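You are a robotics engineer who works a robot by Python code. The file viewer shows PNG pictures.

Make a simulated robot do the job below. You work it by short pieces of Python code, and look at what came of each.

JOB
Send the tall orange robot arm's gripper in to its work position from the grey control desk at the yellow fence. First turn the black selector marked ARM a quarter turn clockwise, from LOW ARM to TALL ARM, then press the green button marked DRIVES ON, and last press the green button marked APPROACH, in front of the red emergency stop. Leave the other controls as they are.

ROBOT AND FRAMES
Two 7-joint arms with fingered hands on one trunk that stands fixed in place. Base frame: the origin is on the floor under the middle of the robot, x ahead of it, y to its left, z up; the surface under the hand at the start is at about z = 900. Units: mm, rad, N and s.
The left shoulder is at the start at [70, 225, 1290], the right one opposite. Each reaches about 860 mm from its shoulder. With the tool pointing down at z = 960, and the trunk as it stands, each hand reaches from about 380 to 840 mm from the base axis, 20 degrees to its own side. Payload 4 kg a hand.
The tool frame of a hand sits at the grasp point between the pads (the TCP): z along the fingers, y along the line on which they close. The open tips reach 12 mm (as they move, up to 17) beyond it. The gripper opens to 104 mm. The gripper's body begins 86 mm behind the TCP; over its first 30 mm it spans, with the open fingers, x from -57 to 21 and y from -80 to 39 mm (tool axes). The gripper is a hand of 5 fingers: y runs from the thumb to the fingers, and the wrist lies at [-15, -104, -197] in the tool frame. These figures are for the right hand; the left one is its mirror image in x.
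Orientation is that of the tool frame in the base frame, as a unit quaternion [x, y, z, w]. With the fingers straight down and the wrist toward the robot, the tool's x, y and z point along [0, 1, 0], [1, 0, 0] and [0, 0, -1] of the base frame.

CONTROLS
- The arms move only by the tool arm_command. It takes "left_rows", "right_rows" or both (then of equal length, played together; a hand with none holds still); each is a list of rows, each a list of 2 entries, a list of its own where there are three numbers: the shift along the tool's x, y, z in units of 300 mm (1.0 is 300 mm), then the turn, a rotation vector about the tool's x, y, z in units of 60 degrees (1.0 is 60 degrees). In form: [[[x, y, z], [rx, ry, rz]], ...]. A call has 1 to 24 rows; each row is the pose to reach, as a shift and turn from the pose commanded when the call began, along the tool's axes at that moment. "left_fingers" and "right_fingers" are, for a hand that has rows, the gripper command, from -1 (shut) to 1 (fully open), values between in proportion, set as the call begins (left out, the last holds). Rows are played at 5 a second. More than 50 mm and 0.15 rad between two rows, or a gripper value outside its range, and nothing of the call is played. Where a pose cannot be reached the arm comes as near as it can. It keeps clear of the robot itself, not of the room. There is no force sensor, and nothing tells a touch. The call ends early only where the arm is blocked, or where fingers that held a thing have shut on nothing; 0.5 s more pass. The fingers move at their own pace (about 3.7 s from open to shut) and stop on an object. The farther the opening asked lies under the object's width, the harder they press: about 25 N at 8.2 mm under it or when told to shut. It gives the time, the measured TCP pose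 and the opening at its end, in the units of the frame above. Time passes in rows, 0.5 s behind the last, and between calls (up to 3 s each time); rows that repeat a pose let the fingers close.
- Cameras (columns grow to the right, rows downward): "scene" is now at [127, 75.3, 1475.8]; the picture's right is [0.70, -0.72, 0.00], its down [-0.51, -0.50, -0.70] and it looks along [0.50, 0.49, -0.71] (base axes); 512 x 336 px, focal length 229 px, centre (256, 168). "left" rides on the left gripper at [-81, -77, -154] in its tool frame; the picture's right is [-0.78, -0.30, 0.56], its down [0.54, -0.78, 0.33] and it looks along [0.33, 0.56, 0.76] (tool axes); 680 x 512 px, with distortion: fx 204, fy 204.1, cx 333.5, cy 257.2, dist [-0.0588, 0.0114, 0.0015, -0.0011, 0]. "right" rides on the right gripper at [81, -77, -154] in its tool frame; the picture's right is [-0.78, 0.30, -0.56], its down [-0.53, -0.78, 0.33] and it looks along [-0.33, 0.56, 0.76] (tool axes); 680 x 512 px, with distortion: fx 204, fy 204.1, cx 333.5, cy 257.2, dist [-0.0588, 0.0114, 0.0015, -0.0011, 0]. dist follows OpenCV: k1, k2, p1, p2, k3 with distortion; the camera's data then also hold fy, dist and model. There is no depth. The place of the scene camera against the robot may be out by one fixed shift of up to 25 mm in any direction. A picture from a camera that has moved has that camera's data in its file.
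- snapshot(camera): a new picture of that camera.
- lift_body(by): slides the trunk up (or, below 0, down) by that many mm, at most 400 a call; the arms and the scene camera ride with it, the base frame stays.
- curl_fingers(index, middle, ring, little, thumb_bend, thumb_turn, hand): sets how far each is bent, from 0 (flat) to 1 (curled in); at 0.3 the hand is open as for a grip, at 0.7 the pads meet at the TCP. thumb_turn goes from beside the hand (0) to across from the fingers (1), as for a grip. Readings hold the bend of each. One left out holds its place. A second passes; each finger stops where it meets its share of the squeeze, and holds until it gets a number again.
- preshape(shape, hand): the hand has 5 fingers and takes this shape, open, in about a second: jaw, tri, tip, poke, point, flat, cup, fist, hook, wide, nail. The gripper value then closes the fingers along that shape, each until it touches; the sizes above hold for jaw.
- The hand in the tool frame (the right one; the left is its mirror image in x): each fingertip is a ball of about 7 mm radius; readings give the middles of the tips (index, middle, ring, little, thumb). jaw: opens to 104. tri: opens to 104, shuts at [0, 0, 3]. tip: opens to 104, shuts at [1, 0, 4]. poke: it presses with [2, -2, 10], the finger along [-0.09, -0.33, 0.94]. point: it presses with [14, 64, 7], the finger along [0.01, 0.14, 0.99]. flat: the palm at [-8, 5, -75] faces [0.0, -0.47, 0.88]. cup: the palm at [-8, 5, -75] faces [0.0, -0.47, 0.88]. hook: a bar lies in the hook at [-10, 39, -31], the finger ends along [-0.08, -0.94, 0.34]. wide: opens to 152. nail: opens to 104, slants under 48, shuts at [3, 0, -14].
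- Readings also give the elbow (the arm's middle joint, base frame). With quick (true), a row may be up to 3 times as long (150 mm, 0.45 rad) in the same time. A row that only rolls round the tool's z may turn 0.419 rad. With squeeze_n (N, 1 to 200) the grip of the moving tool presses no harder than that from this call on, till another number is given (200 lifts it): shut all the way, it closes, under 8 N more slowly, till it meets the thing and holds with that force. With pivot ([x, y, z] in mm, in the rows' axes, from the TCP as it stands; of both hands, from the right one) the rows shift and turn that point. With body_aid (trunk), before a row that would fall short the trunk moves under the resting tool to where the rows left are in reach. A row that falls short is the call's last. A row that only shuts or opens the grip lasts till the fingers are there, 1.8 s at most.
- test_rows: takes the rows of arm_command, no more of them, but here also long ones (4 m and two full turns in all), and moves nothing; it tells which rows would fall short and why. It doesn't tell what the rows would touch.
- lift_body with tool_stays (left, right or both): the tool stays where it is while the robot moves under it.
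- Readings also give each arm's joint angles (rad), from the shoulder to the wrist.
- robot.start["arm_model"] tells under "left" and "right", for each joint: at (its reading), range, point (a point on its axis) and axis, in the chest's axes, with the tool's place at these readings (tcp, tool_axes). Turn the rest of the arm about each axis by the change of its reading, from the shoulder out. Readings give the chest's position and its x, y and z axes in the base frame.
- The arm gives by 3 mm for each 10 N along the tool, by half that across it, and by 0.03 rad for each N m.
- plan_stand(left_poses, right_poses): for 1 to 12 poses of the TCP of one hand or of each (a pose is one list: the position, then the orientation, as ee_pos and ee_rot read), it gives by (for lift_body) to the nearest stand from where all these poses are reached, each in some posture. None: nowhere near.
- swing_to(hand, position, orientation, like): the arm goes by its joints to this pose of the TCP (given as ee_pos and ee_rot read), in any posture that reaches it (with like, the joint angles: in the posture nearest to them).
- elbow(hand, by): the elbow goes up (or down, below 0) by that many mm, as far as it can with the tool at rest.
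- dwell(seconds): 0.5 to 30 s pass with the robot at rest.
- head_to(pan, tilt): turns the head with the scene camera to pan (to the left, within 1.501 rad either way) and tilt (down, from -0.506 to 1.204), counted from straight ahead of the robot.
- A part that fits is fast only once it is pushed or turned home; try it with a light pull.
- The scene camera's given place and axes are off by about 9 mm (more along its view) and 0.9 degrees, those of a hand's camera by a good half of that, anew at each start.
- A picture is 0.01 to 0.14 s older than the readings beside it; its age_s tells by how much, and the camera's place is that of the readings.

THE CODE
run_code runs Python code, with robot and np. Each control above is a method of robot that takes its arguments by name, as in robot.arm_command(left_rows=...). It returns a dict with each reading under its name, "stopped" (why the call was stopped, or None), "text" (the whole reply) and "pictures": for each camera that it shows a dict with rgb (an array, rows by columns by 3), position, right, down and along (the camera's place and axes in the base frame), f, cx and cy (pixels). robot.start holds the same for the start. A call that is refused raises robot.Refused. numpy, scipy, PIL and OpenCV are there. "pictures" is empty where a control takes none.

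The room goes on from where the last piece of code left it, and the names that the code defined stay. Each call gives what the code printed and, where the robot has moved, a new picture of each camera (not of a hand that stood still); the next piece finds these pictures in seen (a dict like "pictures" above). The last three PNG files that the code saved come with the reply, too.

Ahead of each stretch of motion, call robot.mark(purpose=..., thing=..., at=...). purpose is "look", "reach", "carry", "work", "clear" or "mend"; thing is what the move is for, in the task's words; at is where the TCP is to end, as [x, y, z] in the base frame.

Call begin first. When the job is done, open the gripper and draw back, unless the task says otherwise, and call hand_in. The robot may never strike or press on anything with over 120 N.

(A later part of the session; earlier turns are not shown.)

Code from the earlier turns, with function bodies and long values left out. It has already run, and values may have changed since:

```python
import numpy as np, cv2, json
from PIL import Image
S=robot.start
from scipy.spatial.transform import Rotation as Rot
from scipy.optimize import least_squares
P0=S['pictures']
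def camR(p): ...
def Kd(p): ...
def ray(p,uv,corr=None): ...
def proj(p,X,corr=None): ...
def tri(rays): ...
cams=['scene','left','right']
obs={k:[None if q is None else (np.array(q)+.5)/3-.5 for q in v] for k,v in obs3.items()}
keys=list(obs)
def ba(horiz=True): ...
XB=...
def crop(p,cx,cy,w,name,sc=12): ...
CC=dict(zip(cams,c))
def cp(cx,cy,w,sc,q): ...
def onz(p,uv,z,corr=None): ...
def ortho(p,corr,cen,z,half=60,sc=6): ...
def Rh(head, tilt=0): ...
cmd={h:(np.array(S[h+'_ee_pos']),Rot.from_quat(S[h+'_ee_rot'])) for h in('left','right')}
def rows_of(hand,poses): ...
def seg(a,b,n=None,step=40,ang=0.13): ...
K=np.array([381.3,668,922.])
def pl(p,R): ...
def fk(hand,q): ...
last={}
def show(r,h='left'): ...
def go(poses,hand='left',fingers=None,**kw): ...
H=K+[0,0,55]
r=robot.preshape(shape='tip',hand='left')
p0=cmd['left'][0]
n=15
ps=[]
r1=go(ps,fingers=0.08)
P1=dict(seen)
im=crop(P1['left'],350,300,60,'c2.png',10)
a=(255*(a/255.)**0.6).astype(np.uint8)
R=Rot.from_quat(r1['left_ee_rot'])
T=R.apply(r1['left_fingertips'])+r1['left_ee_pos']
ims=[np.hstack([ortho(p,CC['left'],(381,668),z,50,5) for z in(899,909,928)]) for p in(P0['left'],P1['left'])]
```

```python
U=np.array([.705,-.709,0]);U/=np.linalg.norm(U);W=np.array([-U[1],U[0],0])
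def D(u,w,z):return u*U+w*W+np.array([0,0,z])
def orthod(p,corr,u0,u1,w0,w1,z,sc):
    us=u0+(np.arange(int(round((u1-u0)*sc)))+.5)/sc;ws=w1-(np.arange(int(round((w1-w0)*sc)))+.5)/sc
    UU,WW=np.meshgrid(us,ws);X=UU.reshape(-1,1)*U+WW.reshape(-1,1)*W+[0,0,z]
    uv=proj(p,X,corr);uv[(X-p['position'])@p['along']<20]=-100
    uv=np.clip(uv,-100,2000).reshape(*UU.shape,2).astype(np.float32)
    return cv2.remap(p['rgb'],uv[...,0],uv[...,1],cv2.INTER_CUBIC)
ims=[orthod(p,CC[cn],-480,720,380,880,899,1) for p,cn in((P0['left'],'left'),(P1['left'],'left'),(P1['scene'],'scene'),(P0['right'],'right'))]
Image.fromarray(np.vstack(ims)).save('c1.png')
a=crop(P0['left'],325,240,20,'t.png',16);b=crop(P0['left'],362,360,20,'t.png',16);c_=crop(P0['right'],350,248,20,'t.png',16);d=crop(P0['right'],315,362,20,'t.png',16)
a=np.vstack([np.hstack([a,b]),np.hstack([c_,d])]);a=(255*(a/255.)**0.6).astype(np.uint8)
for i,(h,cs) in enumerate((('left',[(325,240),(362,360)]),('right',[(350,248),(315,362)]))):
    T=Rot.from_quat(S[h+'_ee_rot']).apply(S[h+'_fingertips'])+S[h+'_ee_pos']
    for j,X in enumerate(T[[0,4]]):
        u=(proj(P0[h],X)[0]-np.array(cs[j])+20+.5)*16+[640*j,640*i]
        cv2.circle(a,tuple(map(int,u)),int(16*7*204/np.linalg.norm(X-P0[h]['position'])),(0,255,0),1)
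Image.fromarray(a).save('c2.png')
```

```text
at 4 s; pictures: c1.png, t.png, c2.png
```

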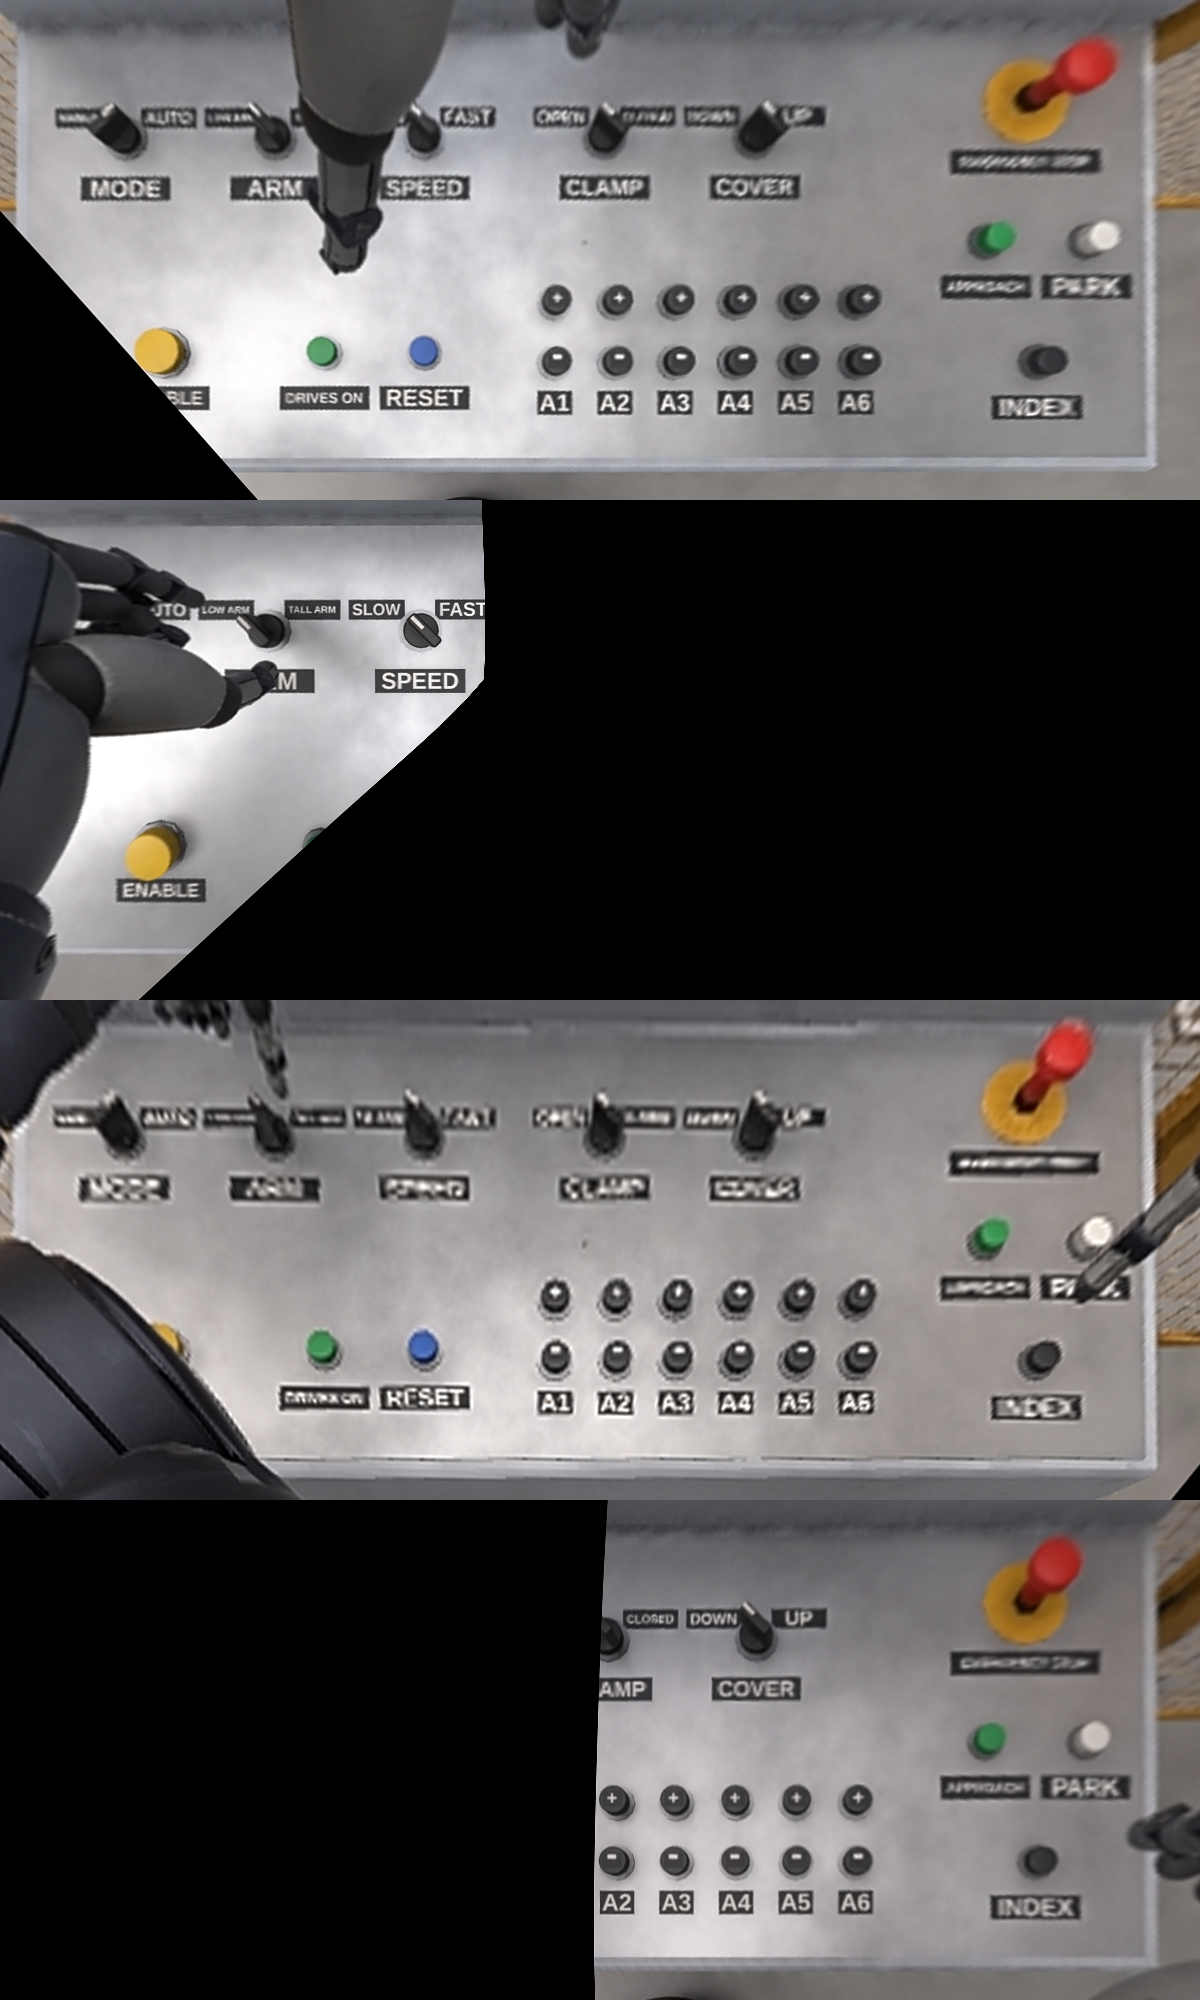

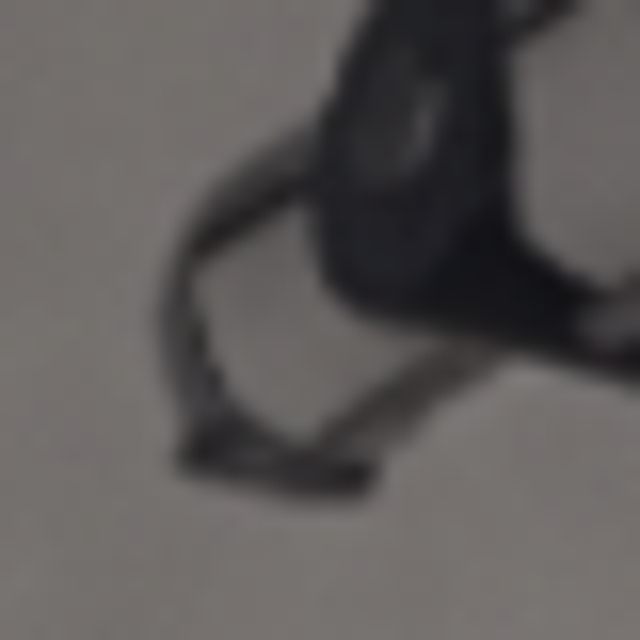

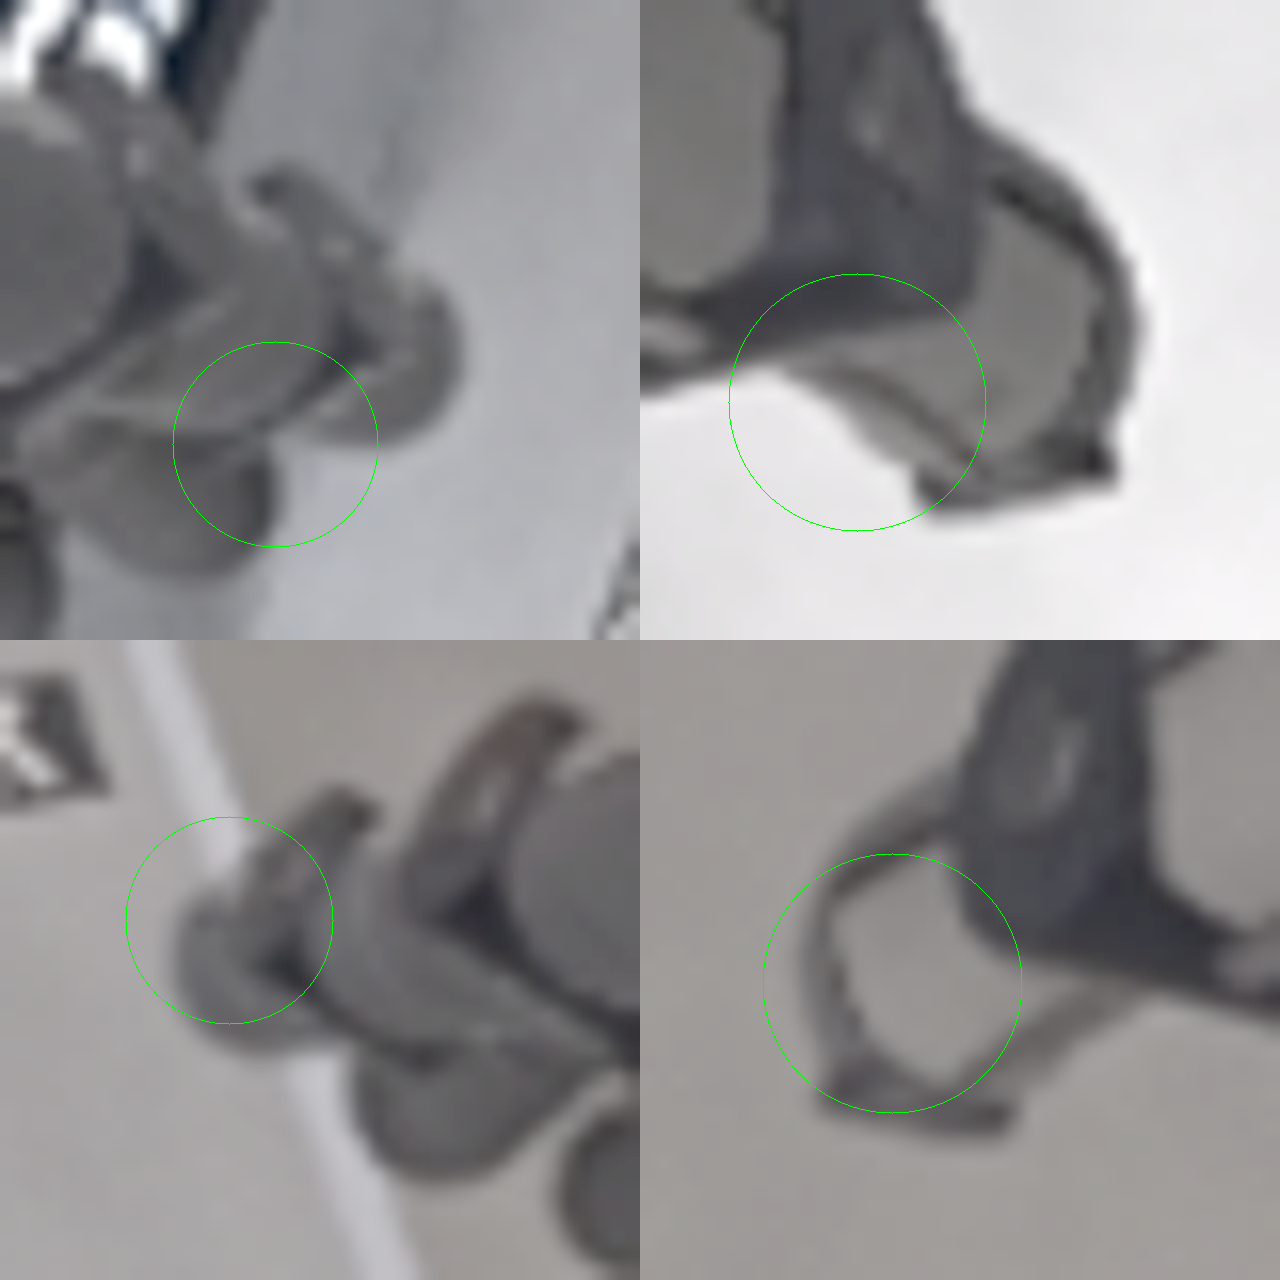

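```python
from scipy.ndimage import map_coordinates
from scipy.optimize import minimize
LAB={'MODE':(125,188,89,23),'ARM':(275,188,89,23),'SPEED':(425,188,89,23),'CLAMP':(605,188,89,23),'COVER':(755,188,89,23),'ENABLE':(165,398,89,23),'DRIVES':(325,398,89,23),'RESET':(425,398,89,23),
'APPL':(986,287,89,23),'PARKL':(1086,287,89,23),'INDEXL':(1036,407,89,23),'ESL':(1025,162,149,23),'TALL':(318,117,55,20),'DOWN':(712,117,55,20),'FAST':(468,117,55,20)}
for i in range(6):LAB['LA%d'%(i+1)]=(555+60*i,403,35,23)
def fitlab(p,corr,name,z=899,guess=(0,0),rng=8):
    x,y,wd,ht=LAB[name];u0=x-480+guess[0];w0=880-y+guess[1]
    g=p['rgb'].astype(float).mean(2)
    tt=np.linspace(-.45,.45,25);ts=np.linspace(-.4,.4,12)
    def ring(d):
        return np.r_[np.c_[tt*wd,np.full(25,ht/2+d)],np.c_[tt*wd,np.full(25,-ht/2-d)],np.c_[np.full(12,wd/2+d),ts*ht],np.c_[np.full(12,-wd/2-d),ts*ht]]
    Q=np.r_[ring(1.2),ring(-1.2)];n=len(Q)//2
    def f(s):
        X=np.outer(Q[:,0]+u0+s[0],U)+np.outer(Q[:,1]+w0+s[1],W)+[0,0,z]
        uv=proj(p,X,corr);v=map_coordinates(g,[uv[:,1],uv[:,0]],order=1,mode='nearest')
        return -(v[:n]-v[n:]).mean()
    best=min(((f((a,b)),a,b) for a in range(-rng,rng+1) for b in range(-rng,rng+1)))
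    s=minimize(f,best[1:],method='Nelder-Mead',options={'initial_simplex':np.array(best[1:])+np.array([[0,0],[.7,0],[0,.7]]),'xatol':.02}).x
    return proj(p,D(u0+s[0],w0+s[1],z),corr)[0],s+guess,-f(s)
views={'s0':(P0['scene'],0),'l0':(P0['left'],1),'r0':(P0['right'],2),'l1':(P1['left'],1)}
OB=[]  # view, point, uv, sigma
for k in keys:
    for vn,q in zip(('s0','l0','r0'),obs[k]):
        if q is not None:OB.append((vn,k,q,.5))
As=['LA%d'%i for i in range(1,7)]
vis={'s0':['MODE','ARM','SPEED','CLAMP','COVER','DRIVES','RESET','APPL','INDEXL','ESL','TALL']+As,'l0':['MODE','ARM','SPEED','CLAMP','COVER','ENABLE','DRIVES','RESET','APPL','PARKL','INDEXL','ESL','FAST']+As,'r0':['COVER','APPL','PARKL','INDEXL','ESL']+As[1:],'l1':['ARM','SPEED','ENABLE','TALL','FAST']}
for vn,ls in vis.items():
    for l in ls:
        uv,s_,sc=fitlab(views[vn][0],CC[cams[views[vn][1]]],l,guess=(-5,7) if vn=='l1' else (0,0),rng=4);OB.append((vn,l,uv,.35));print(vn,l,s_.round(1),round(sc),end=' | ')
FT=[]
def tipsof(r,h):return Rot.from_quat(r[h+'_ee_rot']).apply(r[h+'_fingertips'])+r[h+'_ee_pos']
FT+=[('l0',tipsof(S,'left')[0],cp(325,240,20,16,(365,345))),('l0',tipsof(S,'left')[4],cp(362,360,20,16,(360,345))),('r0',tipsof(S,'right')[0],cp(350,248,20,16,(275,310))),('r0',tipsof(S,'right')[4],cp(315,362,20,16,(295,330))),
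('l1',tipsof(r1,'left')[0],cp(350,300,60,10,(402,228))),('l1',tipsof(r1,'left')[4],cp(350,300,60,10,(638,895)))]
def ba2(ftsig=1.3):
    names=sorted({o[1] for o in OB});idx={n:i for i,n in enumerate(names)};vn=list(views)
    Xi=np.array([XB[n] if n in XB else D(LAB[n][0]-480,880-LAB[n][1],899) for n in names])
    isl=np.array([n in LAB for n in names]);isb=np.array([n in XB and (n[0]=='A' or n in('PARK','INDEX','DRV','RST')) for n in names])
    G={v:([idx[o[1]] for o in OB if o[0]==v],np.array([o[2] for o in OB if o[0]==v]),np.array([o[3] for o in OB if o[0]==v])) for v in vn}
    nv=len(vn)
    def res(x):
        c=x[:18].reshape(3,6);e=x[20:20+6*nv].reshape(nv,6);X=x[20+6*nv:].reshape(-1,3);r=[]
        for i,v in enumerate(vn):
            ii,uv,sg=G[v];r.append(((proj(views[v][0],X[ii],c[views[v][1]]+e[i])-uv)/sg[:,None]).ravel())
        for v,Xf,uv in FT:r.append((proj(views[v][0],Xf,c[views[v][1]])[0]-uv)/ftsig)
        r+=[(X[isl,2]-x[18])/.2,(X[isb,2]-x[19])/.7,c[0,:3]/14,c[0,3:]/np.radians(.6),c[1:,:3].ravel()/3.5,c[1:,3:].ravel()/np.radians(.35),e[:,:3].ravel()/.4,e[:,3:].ravel()/.001]
        return np.concatenate(r)
    s=least_squares(res,np.r_[np.zeros(18),899,909,np.zeros(6*nv),Xi.ravel()],x_scale='jac')
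    c=s.x[:18].reshape(3,6);sd=np.sqrt(np.diag(np.linalg.inv(s.jac.T@s.jac)))
    print('\ncost',s.cost,len(s.fun)-len(s.x),'z',s.x[18:20],sd[18:20]);print(np.c_[c[:,:3],np.degrees(c[:,3:])])
    print('tips',[(proj(views[v][0],Xf,c[views[v][1]])[0]-uv).round(1) for v,Xf,uv in FT])
    return dict(zip(cams,c)),dict(zip(names,s.x[20+6*nv:].reshape(-1,3))),s.x[18:20]
for fs in(100,1.3):
    C2,X2,Z2=ba2(fs);print({k:X2[k].round(1) for k in('ARM','DRV','APP')})
ims=[np.hstack([ortho(p,C2['left'],(376,671),z,50,5) for z in(Z2[0],Z2[0]+10,Z2[0]+28)]) for p in(P0['left'],P1['left'])]
Image.fromarray(np.vstack(ims)).save('c3.png')
print(tri([ray(P0['left'],cp(305,395,50,10,(487,226)),C2['left']),ray(P0['scene'],cp(185,160,55,10,(527,452)),C2['scene']),ray(P1['left'],cp(350,300,60,10,(626,479)),C2['left'])]))
```

```text
s0 MODE [-0.2 -2.6] 35 | s0 ARM [-0.1 -0.9] 64 | s0 SPEED [-0.8  0.8] 50 | s0 CLAMP [-0.9 -1.8] 37 | s0 COVER [-0.4 -0.7] 54 | s0 DRIVES [-0.1  0.2] 109 | s0 RESET [0.1 0.3] 88 | s0 APPL [-0.8 -1.3] 55 | s0 INDEXL [ 0.3 -1. ] 60 | s0 ESL [-0.7 -1.5] 45 | s0 TALL [ 0.6 -1. ] 41 | s0 LA1 [0.4 0.8] 92 | s0 LA2 [ 0.8 -0.1] 111 | s0 LA3 [ 0.8 -0.5] 70 | s0 LA4 [0.9 0.6] 95 | s0 LA5 [ 0.8 -0.2] 70 | s0 LA6 [1.3 1. ] 57 | l0 MODE [ 0.7 -0.8] 72 | l0 ARM [-0.4 -0.3] 66 | l0 SPEED [ 0.3 -0.1] 67 | l0 CLAMP [-0.5  0.4] 67 | l0 COVER [0.4 0.7] 49 | l0 ENABLE [ 0.  -0.2] 72 | l0 DRIVES [-0.3 -0.1] 137 | l0 RESET [-0.4  0. ] 127 | l0 APPL [ 0. -0.] 50 | l0 PARKL [0.5 0.3] 38 | l0 INDEXL [ 1.2 -0.3] 56 | l0 ESL [0.3 0.3] 38 | l0 FAST [-0.1  0. ] 52 | l0 LA1 [-0.3  0.2] 119 | l0 LA2 [-0.2  0.2] 110 | l0 LA3 [0.1 0.3] 93 | l0 LA4 [0.4 0.4] 85 | l0 LA5 [0.9 0.5] 63 | l0 LA6 [0.9 0.5] 58 | r0 COVER [ 1.4 -1.1] 78 | r0 APPL [-0.6 -0.6] 60 | r0 PARKL [-0.4 -0.4] 33 | r0 INDEXL [-0.7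 -0.3] 50 | r0 ESL [ 0.3 -1.2] 40 | r0 LA2 [1.9 0.5] 130 | r0 LA3 [1.5 0.5] 127 | r0 LA4 [1.1 0.6] 119 | r0 LA5 [0.8 0.6] 97 | r0 LA6 [0.6 0.6] 76 | l1 ARM [-4.9  6.9] 90 | l1 SPEED [-4.9  7. ] 142 | l1 ENABLE [-3.7  7.4] 73 | l1 TALL [-5.4  7.2] 122 | l1 FAST [-4.8  7.7] 114 | 
cost 29.15624184471574 154 z [896.615 907.457] [3.084 3.124]
[[-6.317 15.487  5.661 -0.229  0.476  0.398]
 [-0.666  4.654  2.663 -0.146 -0.378 -0.301]
 [ 1.046  0.14  -4.725  0.109 -0.193  0.149]]
tips [array([-3.7,  1.1]), array([-6.9, -1. ]), array([-3.4, -1.4]), array([-2.4, -1.9]), array([-2.4, -1.6]), array([-3.4, -1.2])]
{'ARM': array([343.6, 639.1, 896.6]), 'DRV': array([261.8, 484.7, 907.4]), 'APP': array([806.5,  95.3, 907.3])}

cost 36.40588780270652 154 z [900.655 911.338] [1.571 1.691]
[[-4.985 11.844  7.311 -0.286  0.216  0.353]
 [-4.184  3.263  2.341 -0.38  -0.308 -0.327]
 [-0.725 -1.71  -6.1    0.168 -0.391  0.053]]
tips [array([-0.6,  1.6]), array([-2.7, -0.5]), array([-1.1,  0.6]), array([ 0.5, -0.3]), array([ 0.8, -1.1]), array([ 0.5, -0.6])]
{'ARM': array([342.6, 639.6, 900.7]), 'DRV': array([261.7, 485.9, 911.3]), 'APP': array([803.4, 100.1, 911.2])}
(array([377.871, 684.405, 930.037]), [np.float64(1.5910073350800777), np.float64(0.6056699050989935), np.float64(1.176589837067935)])
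at 4 s; pictures: c3.png
```

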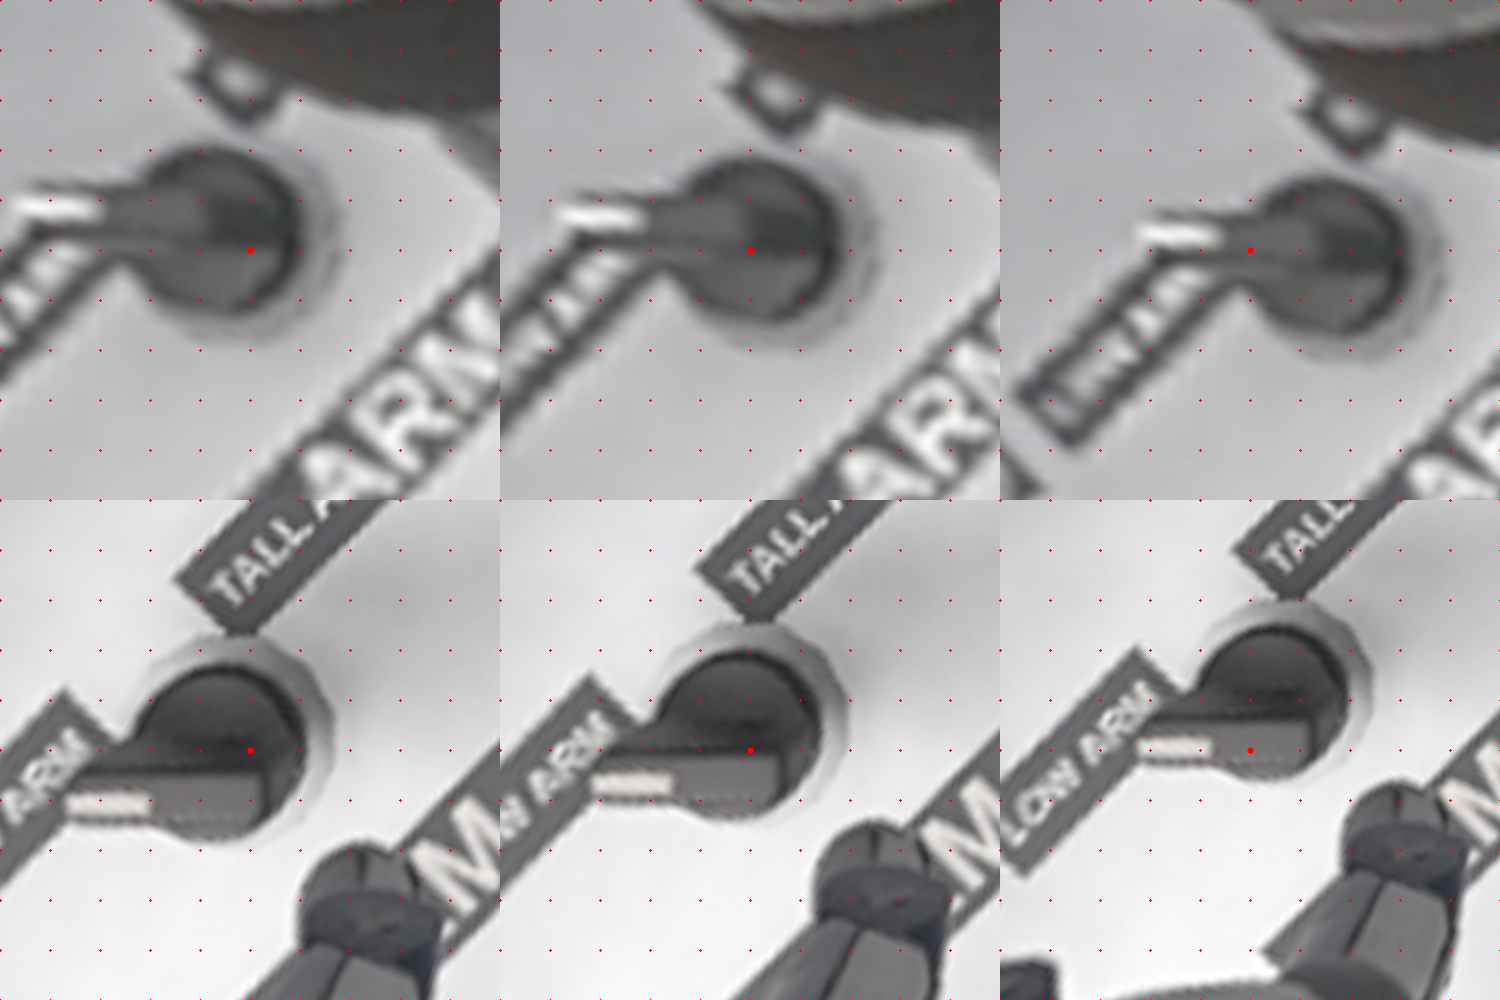

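```python
def sync(r,h='left'): cmd[h]=(np.array(r[h+'_ee_pos']),Rot.from_quat(r[h+'_ee_rot']))
sync(r1)
K=np.array([377.8,674.3,924.])
robot.mark(purpose='reach',thing='black selector marked ARM',at=K.tolist())
ps=[(K+[1.5,-2,38],Rh(90)),(K+[0,0,22],Rh(90)),(K+[0,0,9],Rh(90)),(K,Rh(90))]
r2=go(ps,fingers=-0.08)
def look(r,name='c1.png',cen=(345,297),w=50,sc=12):
    p=r['pictures']['left'] if r['pictures'] else robot.snapshot(camera='left')['pictures']['left']
    a=np.array(Image.fromarray(p['rgb']).crop((cen[0]-w,cen[1]-w,cen[0]+w,cen[1]+w)).resize((2*w*sc,)*2,Image.BICUBIC));a=(255*(a/255.)**0.6).astype(np.uint8)
    for X in tipsof(r,'left')[[0,4]]:
        u=(proj(p,X,C2['left'])[0]-np.array(cen)+w+.5)*sc
        cv2.circle(a,tuple(map(int,u)),int(sc*7*204/np.linalg.norm(X-p['position'])),(255,0,0),1)
    Image.fromarray(a).save(name);return p
p2=look(r2)
Image.fromarray(np.hstack([ortho(p2,C2['left'],K,z,50,5) for z in(900.6,919,930)])).save('c2.png')
```

```text
stopped None t 5.7
ee_pos [378.1, 673.1, 926.0]
ee_rot [0.0, 1.0, -0.001, -0.001]
gripper_width 46.6
bend [0.51, 0.93, 0.95, 0.96, 0.52, 1.0]
fingertips [[0.7, 31.4, 4.2], [9.4, -3.9, -47.1], [25.2, -6.9, -55.2], [36.9, -8.4, -61.5], [0.4, -32.3, 2.3]]
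joint angles [-0.232, 1.117, 0.199, 1.566, 0.485, -1.473, 1.532]
elbow [56.6, 521.8, 1148.6]
heading 90.00011459155903 z [-0.002 -0.002 -1.   ] chest [1.3, 0.9, 1288.6]
tips base [[377.4, 704.5, 921.7], [368.8, 669.3, 973.1], [353.0, 666.3, 981.3], [341.3, 664.8, 987.6], [377.7, 640.8, 923.8]]
at 6 s; pictures: scene, left, c1.png, c2.png
```

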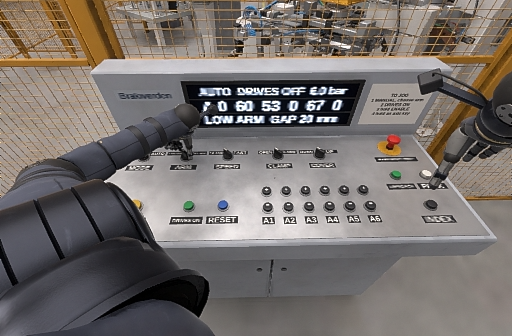

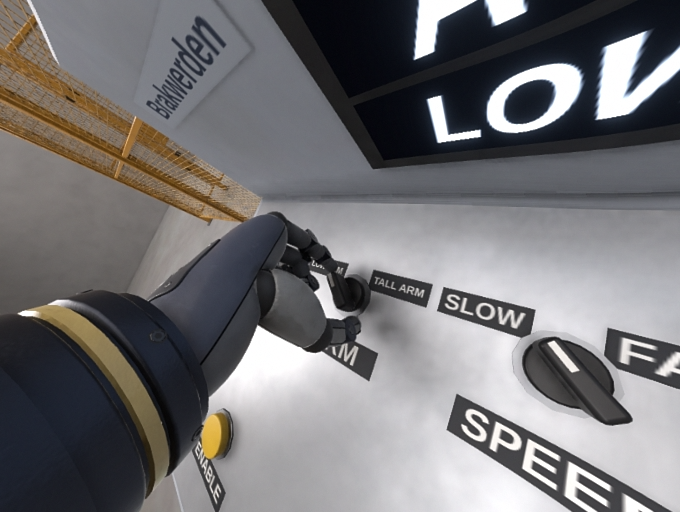

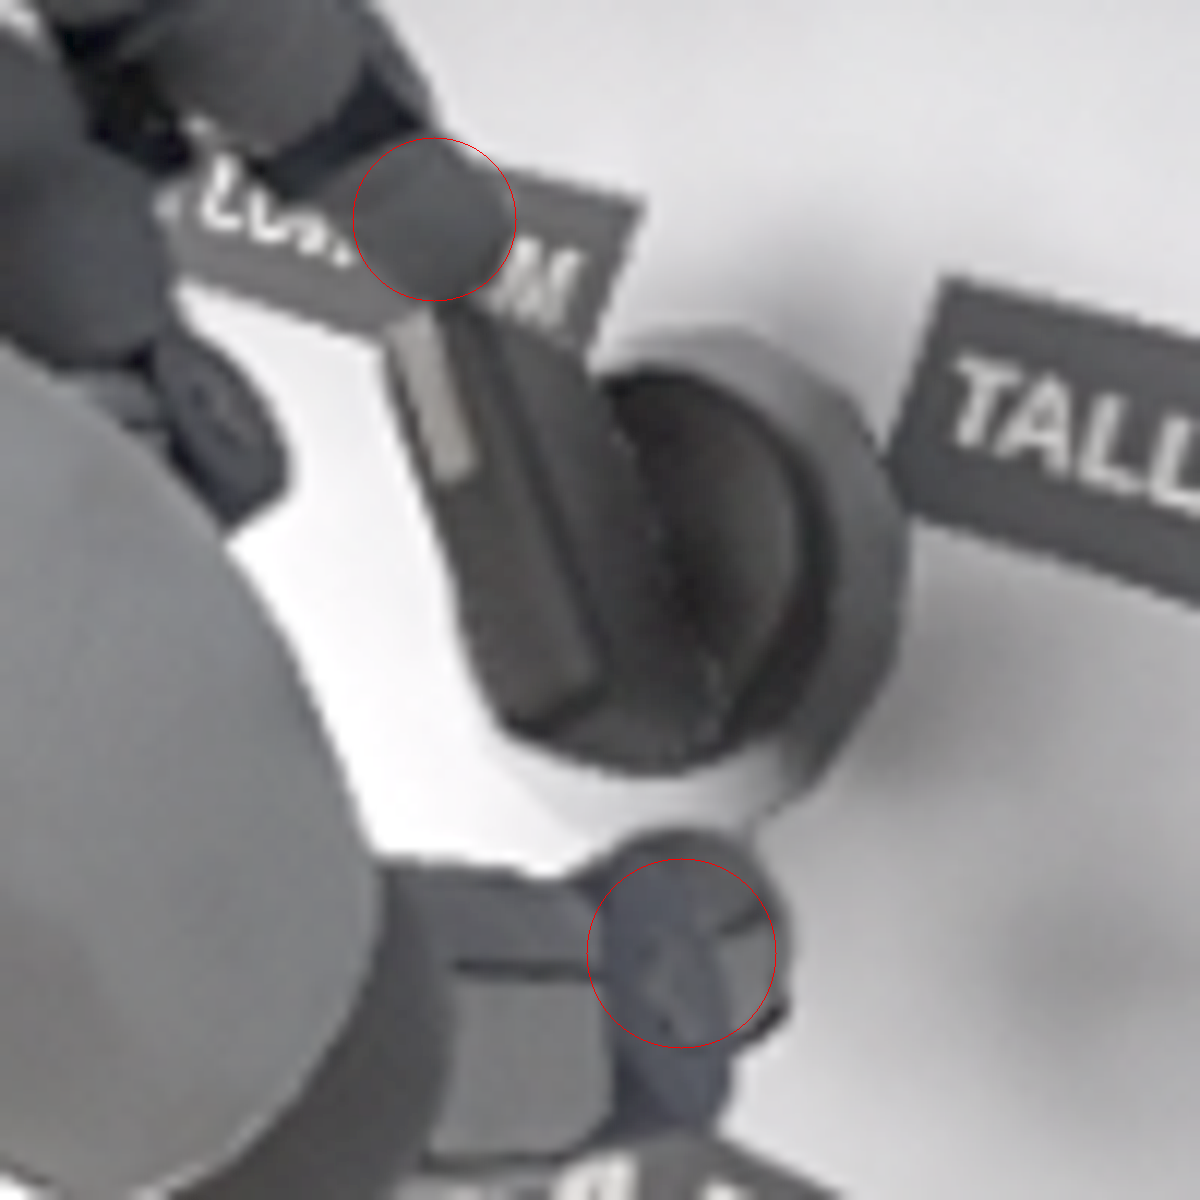

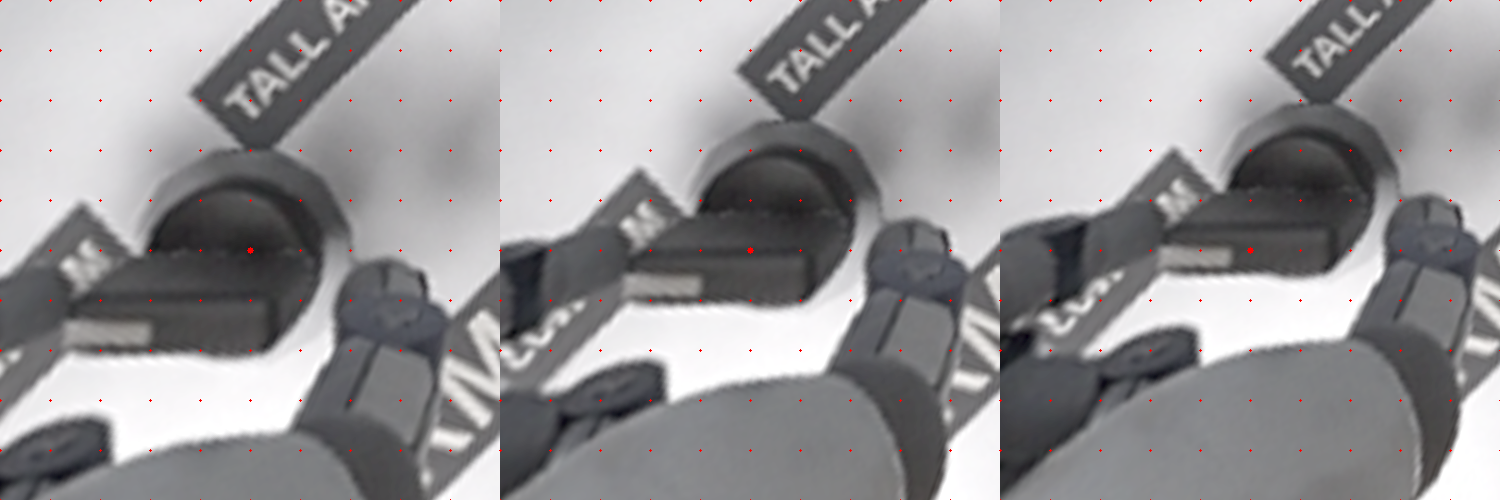

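```python
K2=K+[-0.3,1.5,-1.5]
robot.mark(purpose='reach',thing='black selector marked ARM',at=[377.5,675,924])
r3=go([(K2,Rh(90))]*4,fingers=-1,squeeze_n=22)
p3=look(r3)
Image.fromarray(np.hstack([ortho(p3,C2['left'],K,z,50,5) for z in(900.6,919,931)])).save('c2.png')
```

```text
stopped None t 7.0
ee_pos [377.5, 673.8, 922.1]
ee_rot [-0.001, 1.0, 0.0, -0.001]
gripper_width 30.0
bend [0.58, 0.95, 0.97, 0.98, 0.58, 1.0]
fingertips [[-0.8, 23.1, 4.7], [8.5, -2.8, -50.4], [25.8, -6.4, -57.4], [36.1, -8.9, -65.3], [0.3, -21.8, 2.5]]
joint angles [-0.234, 1.115, 0.199, 1.564, 0.482, -1.468, 1.532]
elbow [56.9, 522.0, 1146.8]
heading 90.11459140623779 z [-0.002 -0.    -1.   ] chest [1.2, 1.1, 1288.6]
tips base [[378.2, 696.9, 917.4], [369.1, 671.0, 972.5], [351.8, 667.3, 979.6], [341.5, 664.8, 987.5], [377.2, 652.0, 919.6]]
at 7 s; pictures: scene, left, c1.png, c2.png
```

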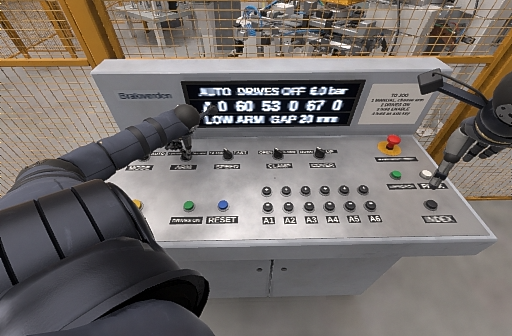

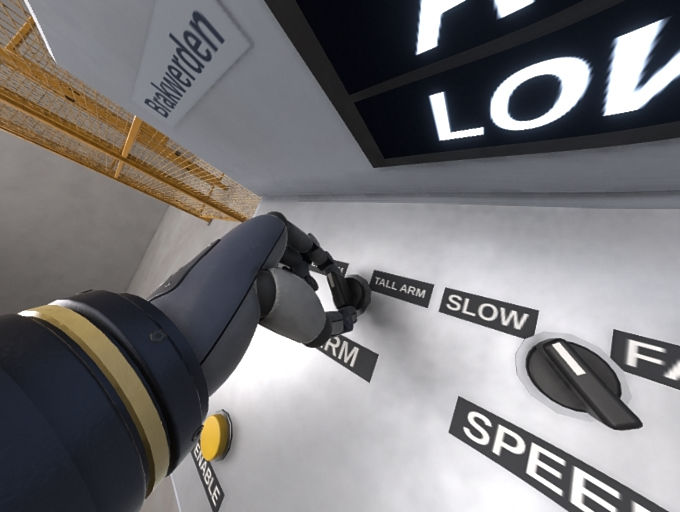

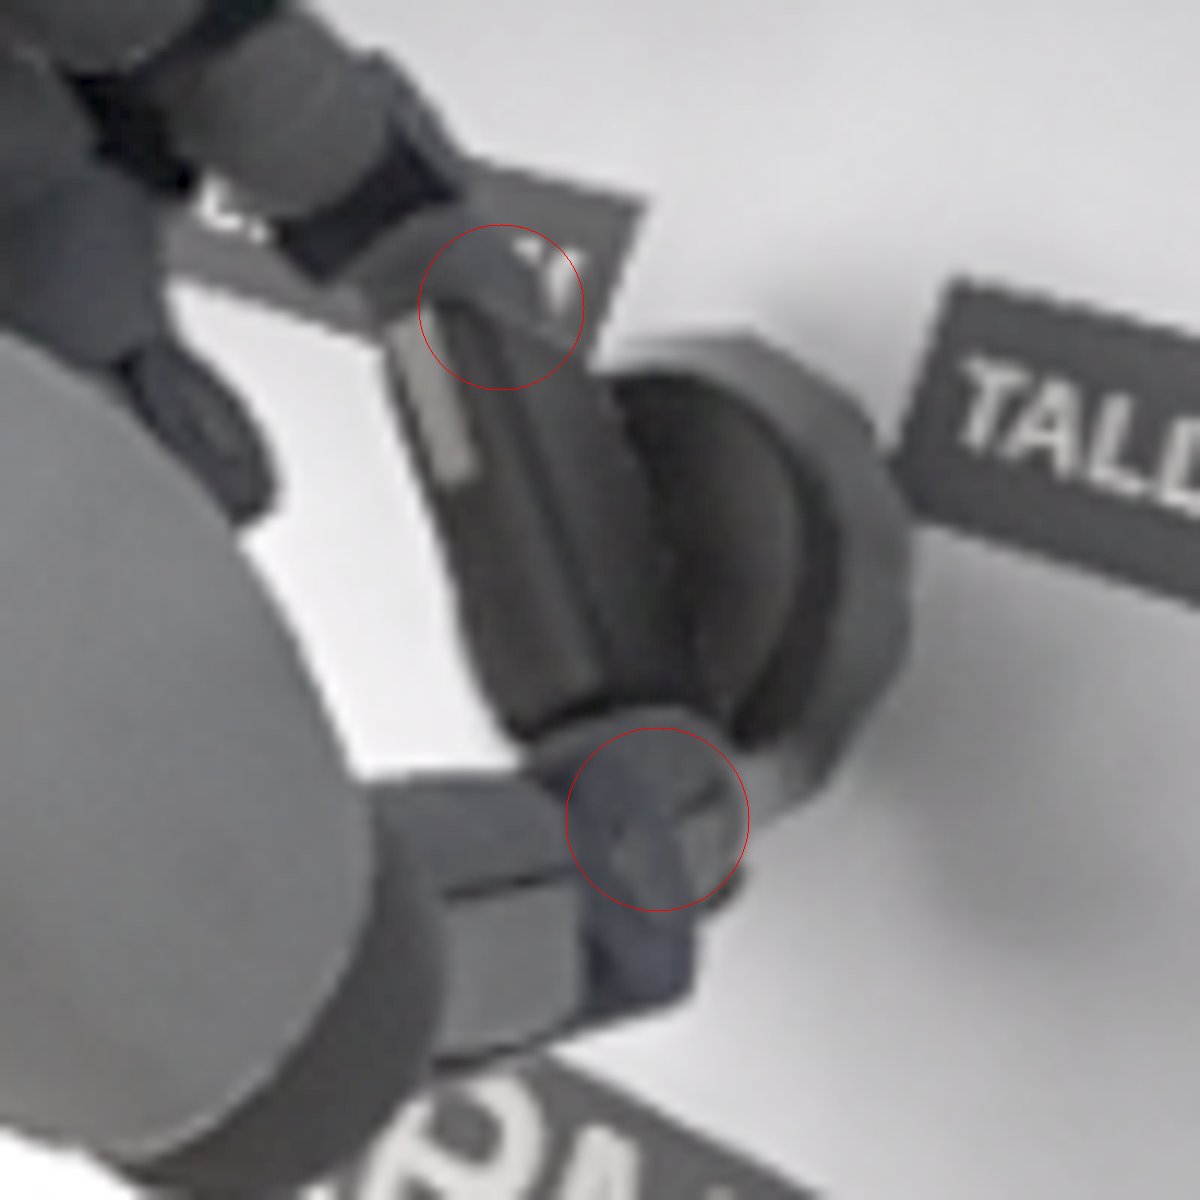

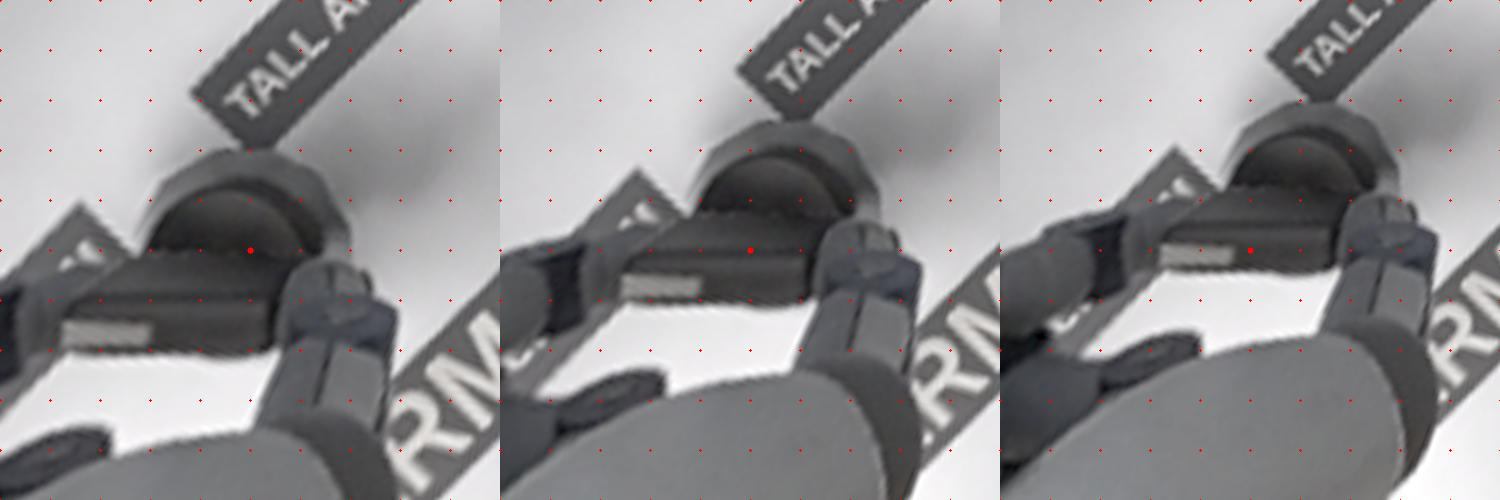

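```python
n=14;ps=[]
for t in np.arange(1,n+1)/n:
    s_=0.6*t+0.4*(3*t*t-2*t**3);ps.append((K2,Rh(90-92*s_)))
print(robot.test_rows(left_rows=rows_of('left',ps))['text'])
robot.mark(purpose='work',thing='black selector marked ARM',at=[377.5,675,923])
r4=go(ps)
p4=look(r4)
Image.fromarray(np.hstack([ortho(p4,C2['left'],K,z,50,5) for z in(900.6,919,931)])).save('c2.png')
Image.fromarray(r4['pictures']['scene']['rgb']).resize((1536,1008),Image.LANCZOS).save('c3.png')
```

```text
every row is in reach
left fingertips at the last pose, as now bent (base frame): [[399.0, 673.0, 919.0], [375.0, 684.0, 973.0], [371.0, 700.0, 982.0], [371.0, 711.0, 988.0], [355.0, 676.0, 920.0]]
stopped None t 10.3
ee_pos [373.3, 669.9, 920.6]
ee_rot [0.722, 0.692, -0.004, 0.0]
gripper_width 12.8
bend [0.74, 1.0, 1.0, 1.0, 0.62, 1.0]
fingertips [[-3.9, -2.3, -2.3], [9.2, -1.4, -57.8], [25.0, -5.2, -65.6], [37.0, -5.9, -70.2], [4.8, -16.9, 1.6]]
joint angles [-0.637, 1.171, 0.557, 1.285, 1.71, -0.85, -0.721]
elbow [13.8, 533.8, 1184.1]
heading -2.431772272270777 z [-0.006 -0.006 -1.   ] chest [-1.8, -1.8, 1290.2]
tips base [[370.9, 666.1, 922.9], [372.6, 679.5, 978.4], [369.5, 695.5, 986.1], [369.4, 707.5, 990.6], [356.6, 675.4, 919.1]]
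Traceback (most recent call last):
  File "code15", line 10, in <module>
    Image.fromarray(r4['pictures']['scene']['rgb']).resize((1536,1008),Image.LANCZOS).save('c3.png')
                    ~~~~~~~~~~~~~~^^^^^^^^^
KeyError: 'scene'
at 10 s; pictures: scene, right, left, c1.png, c2.png
```

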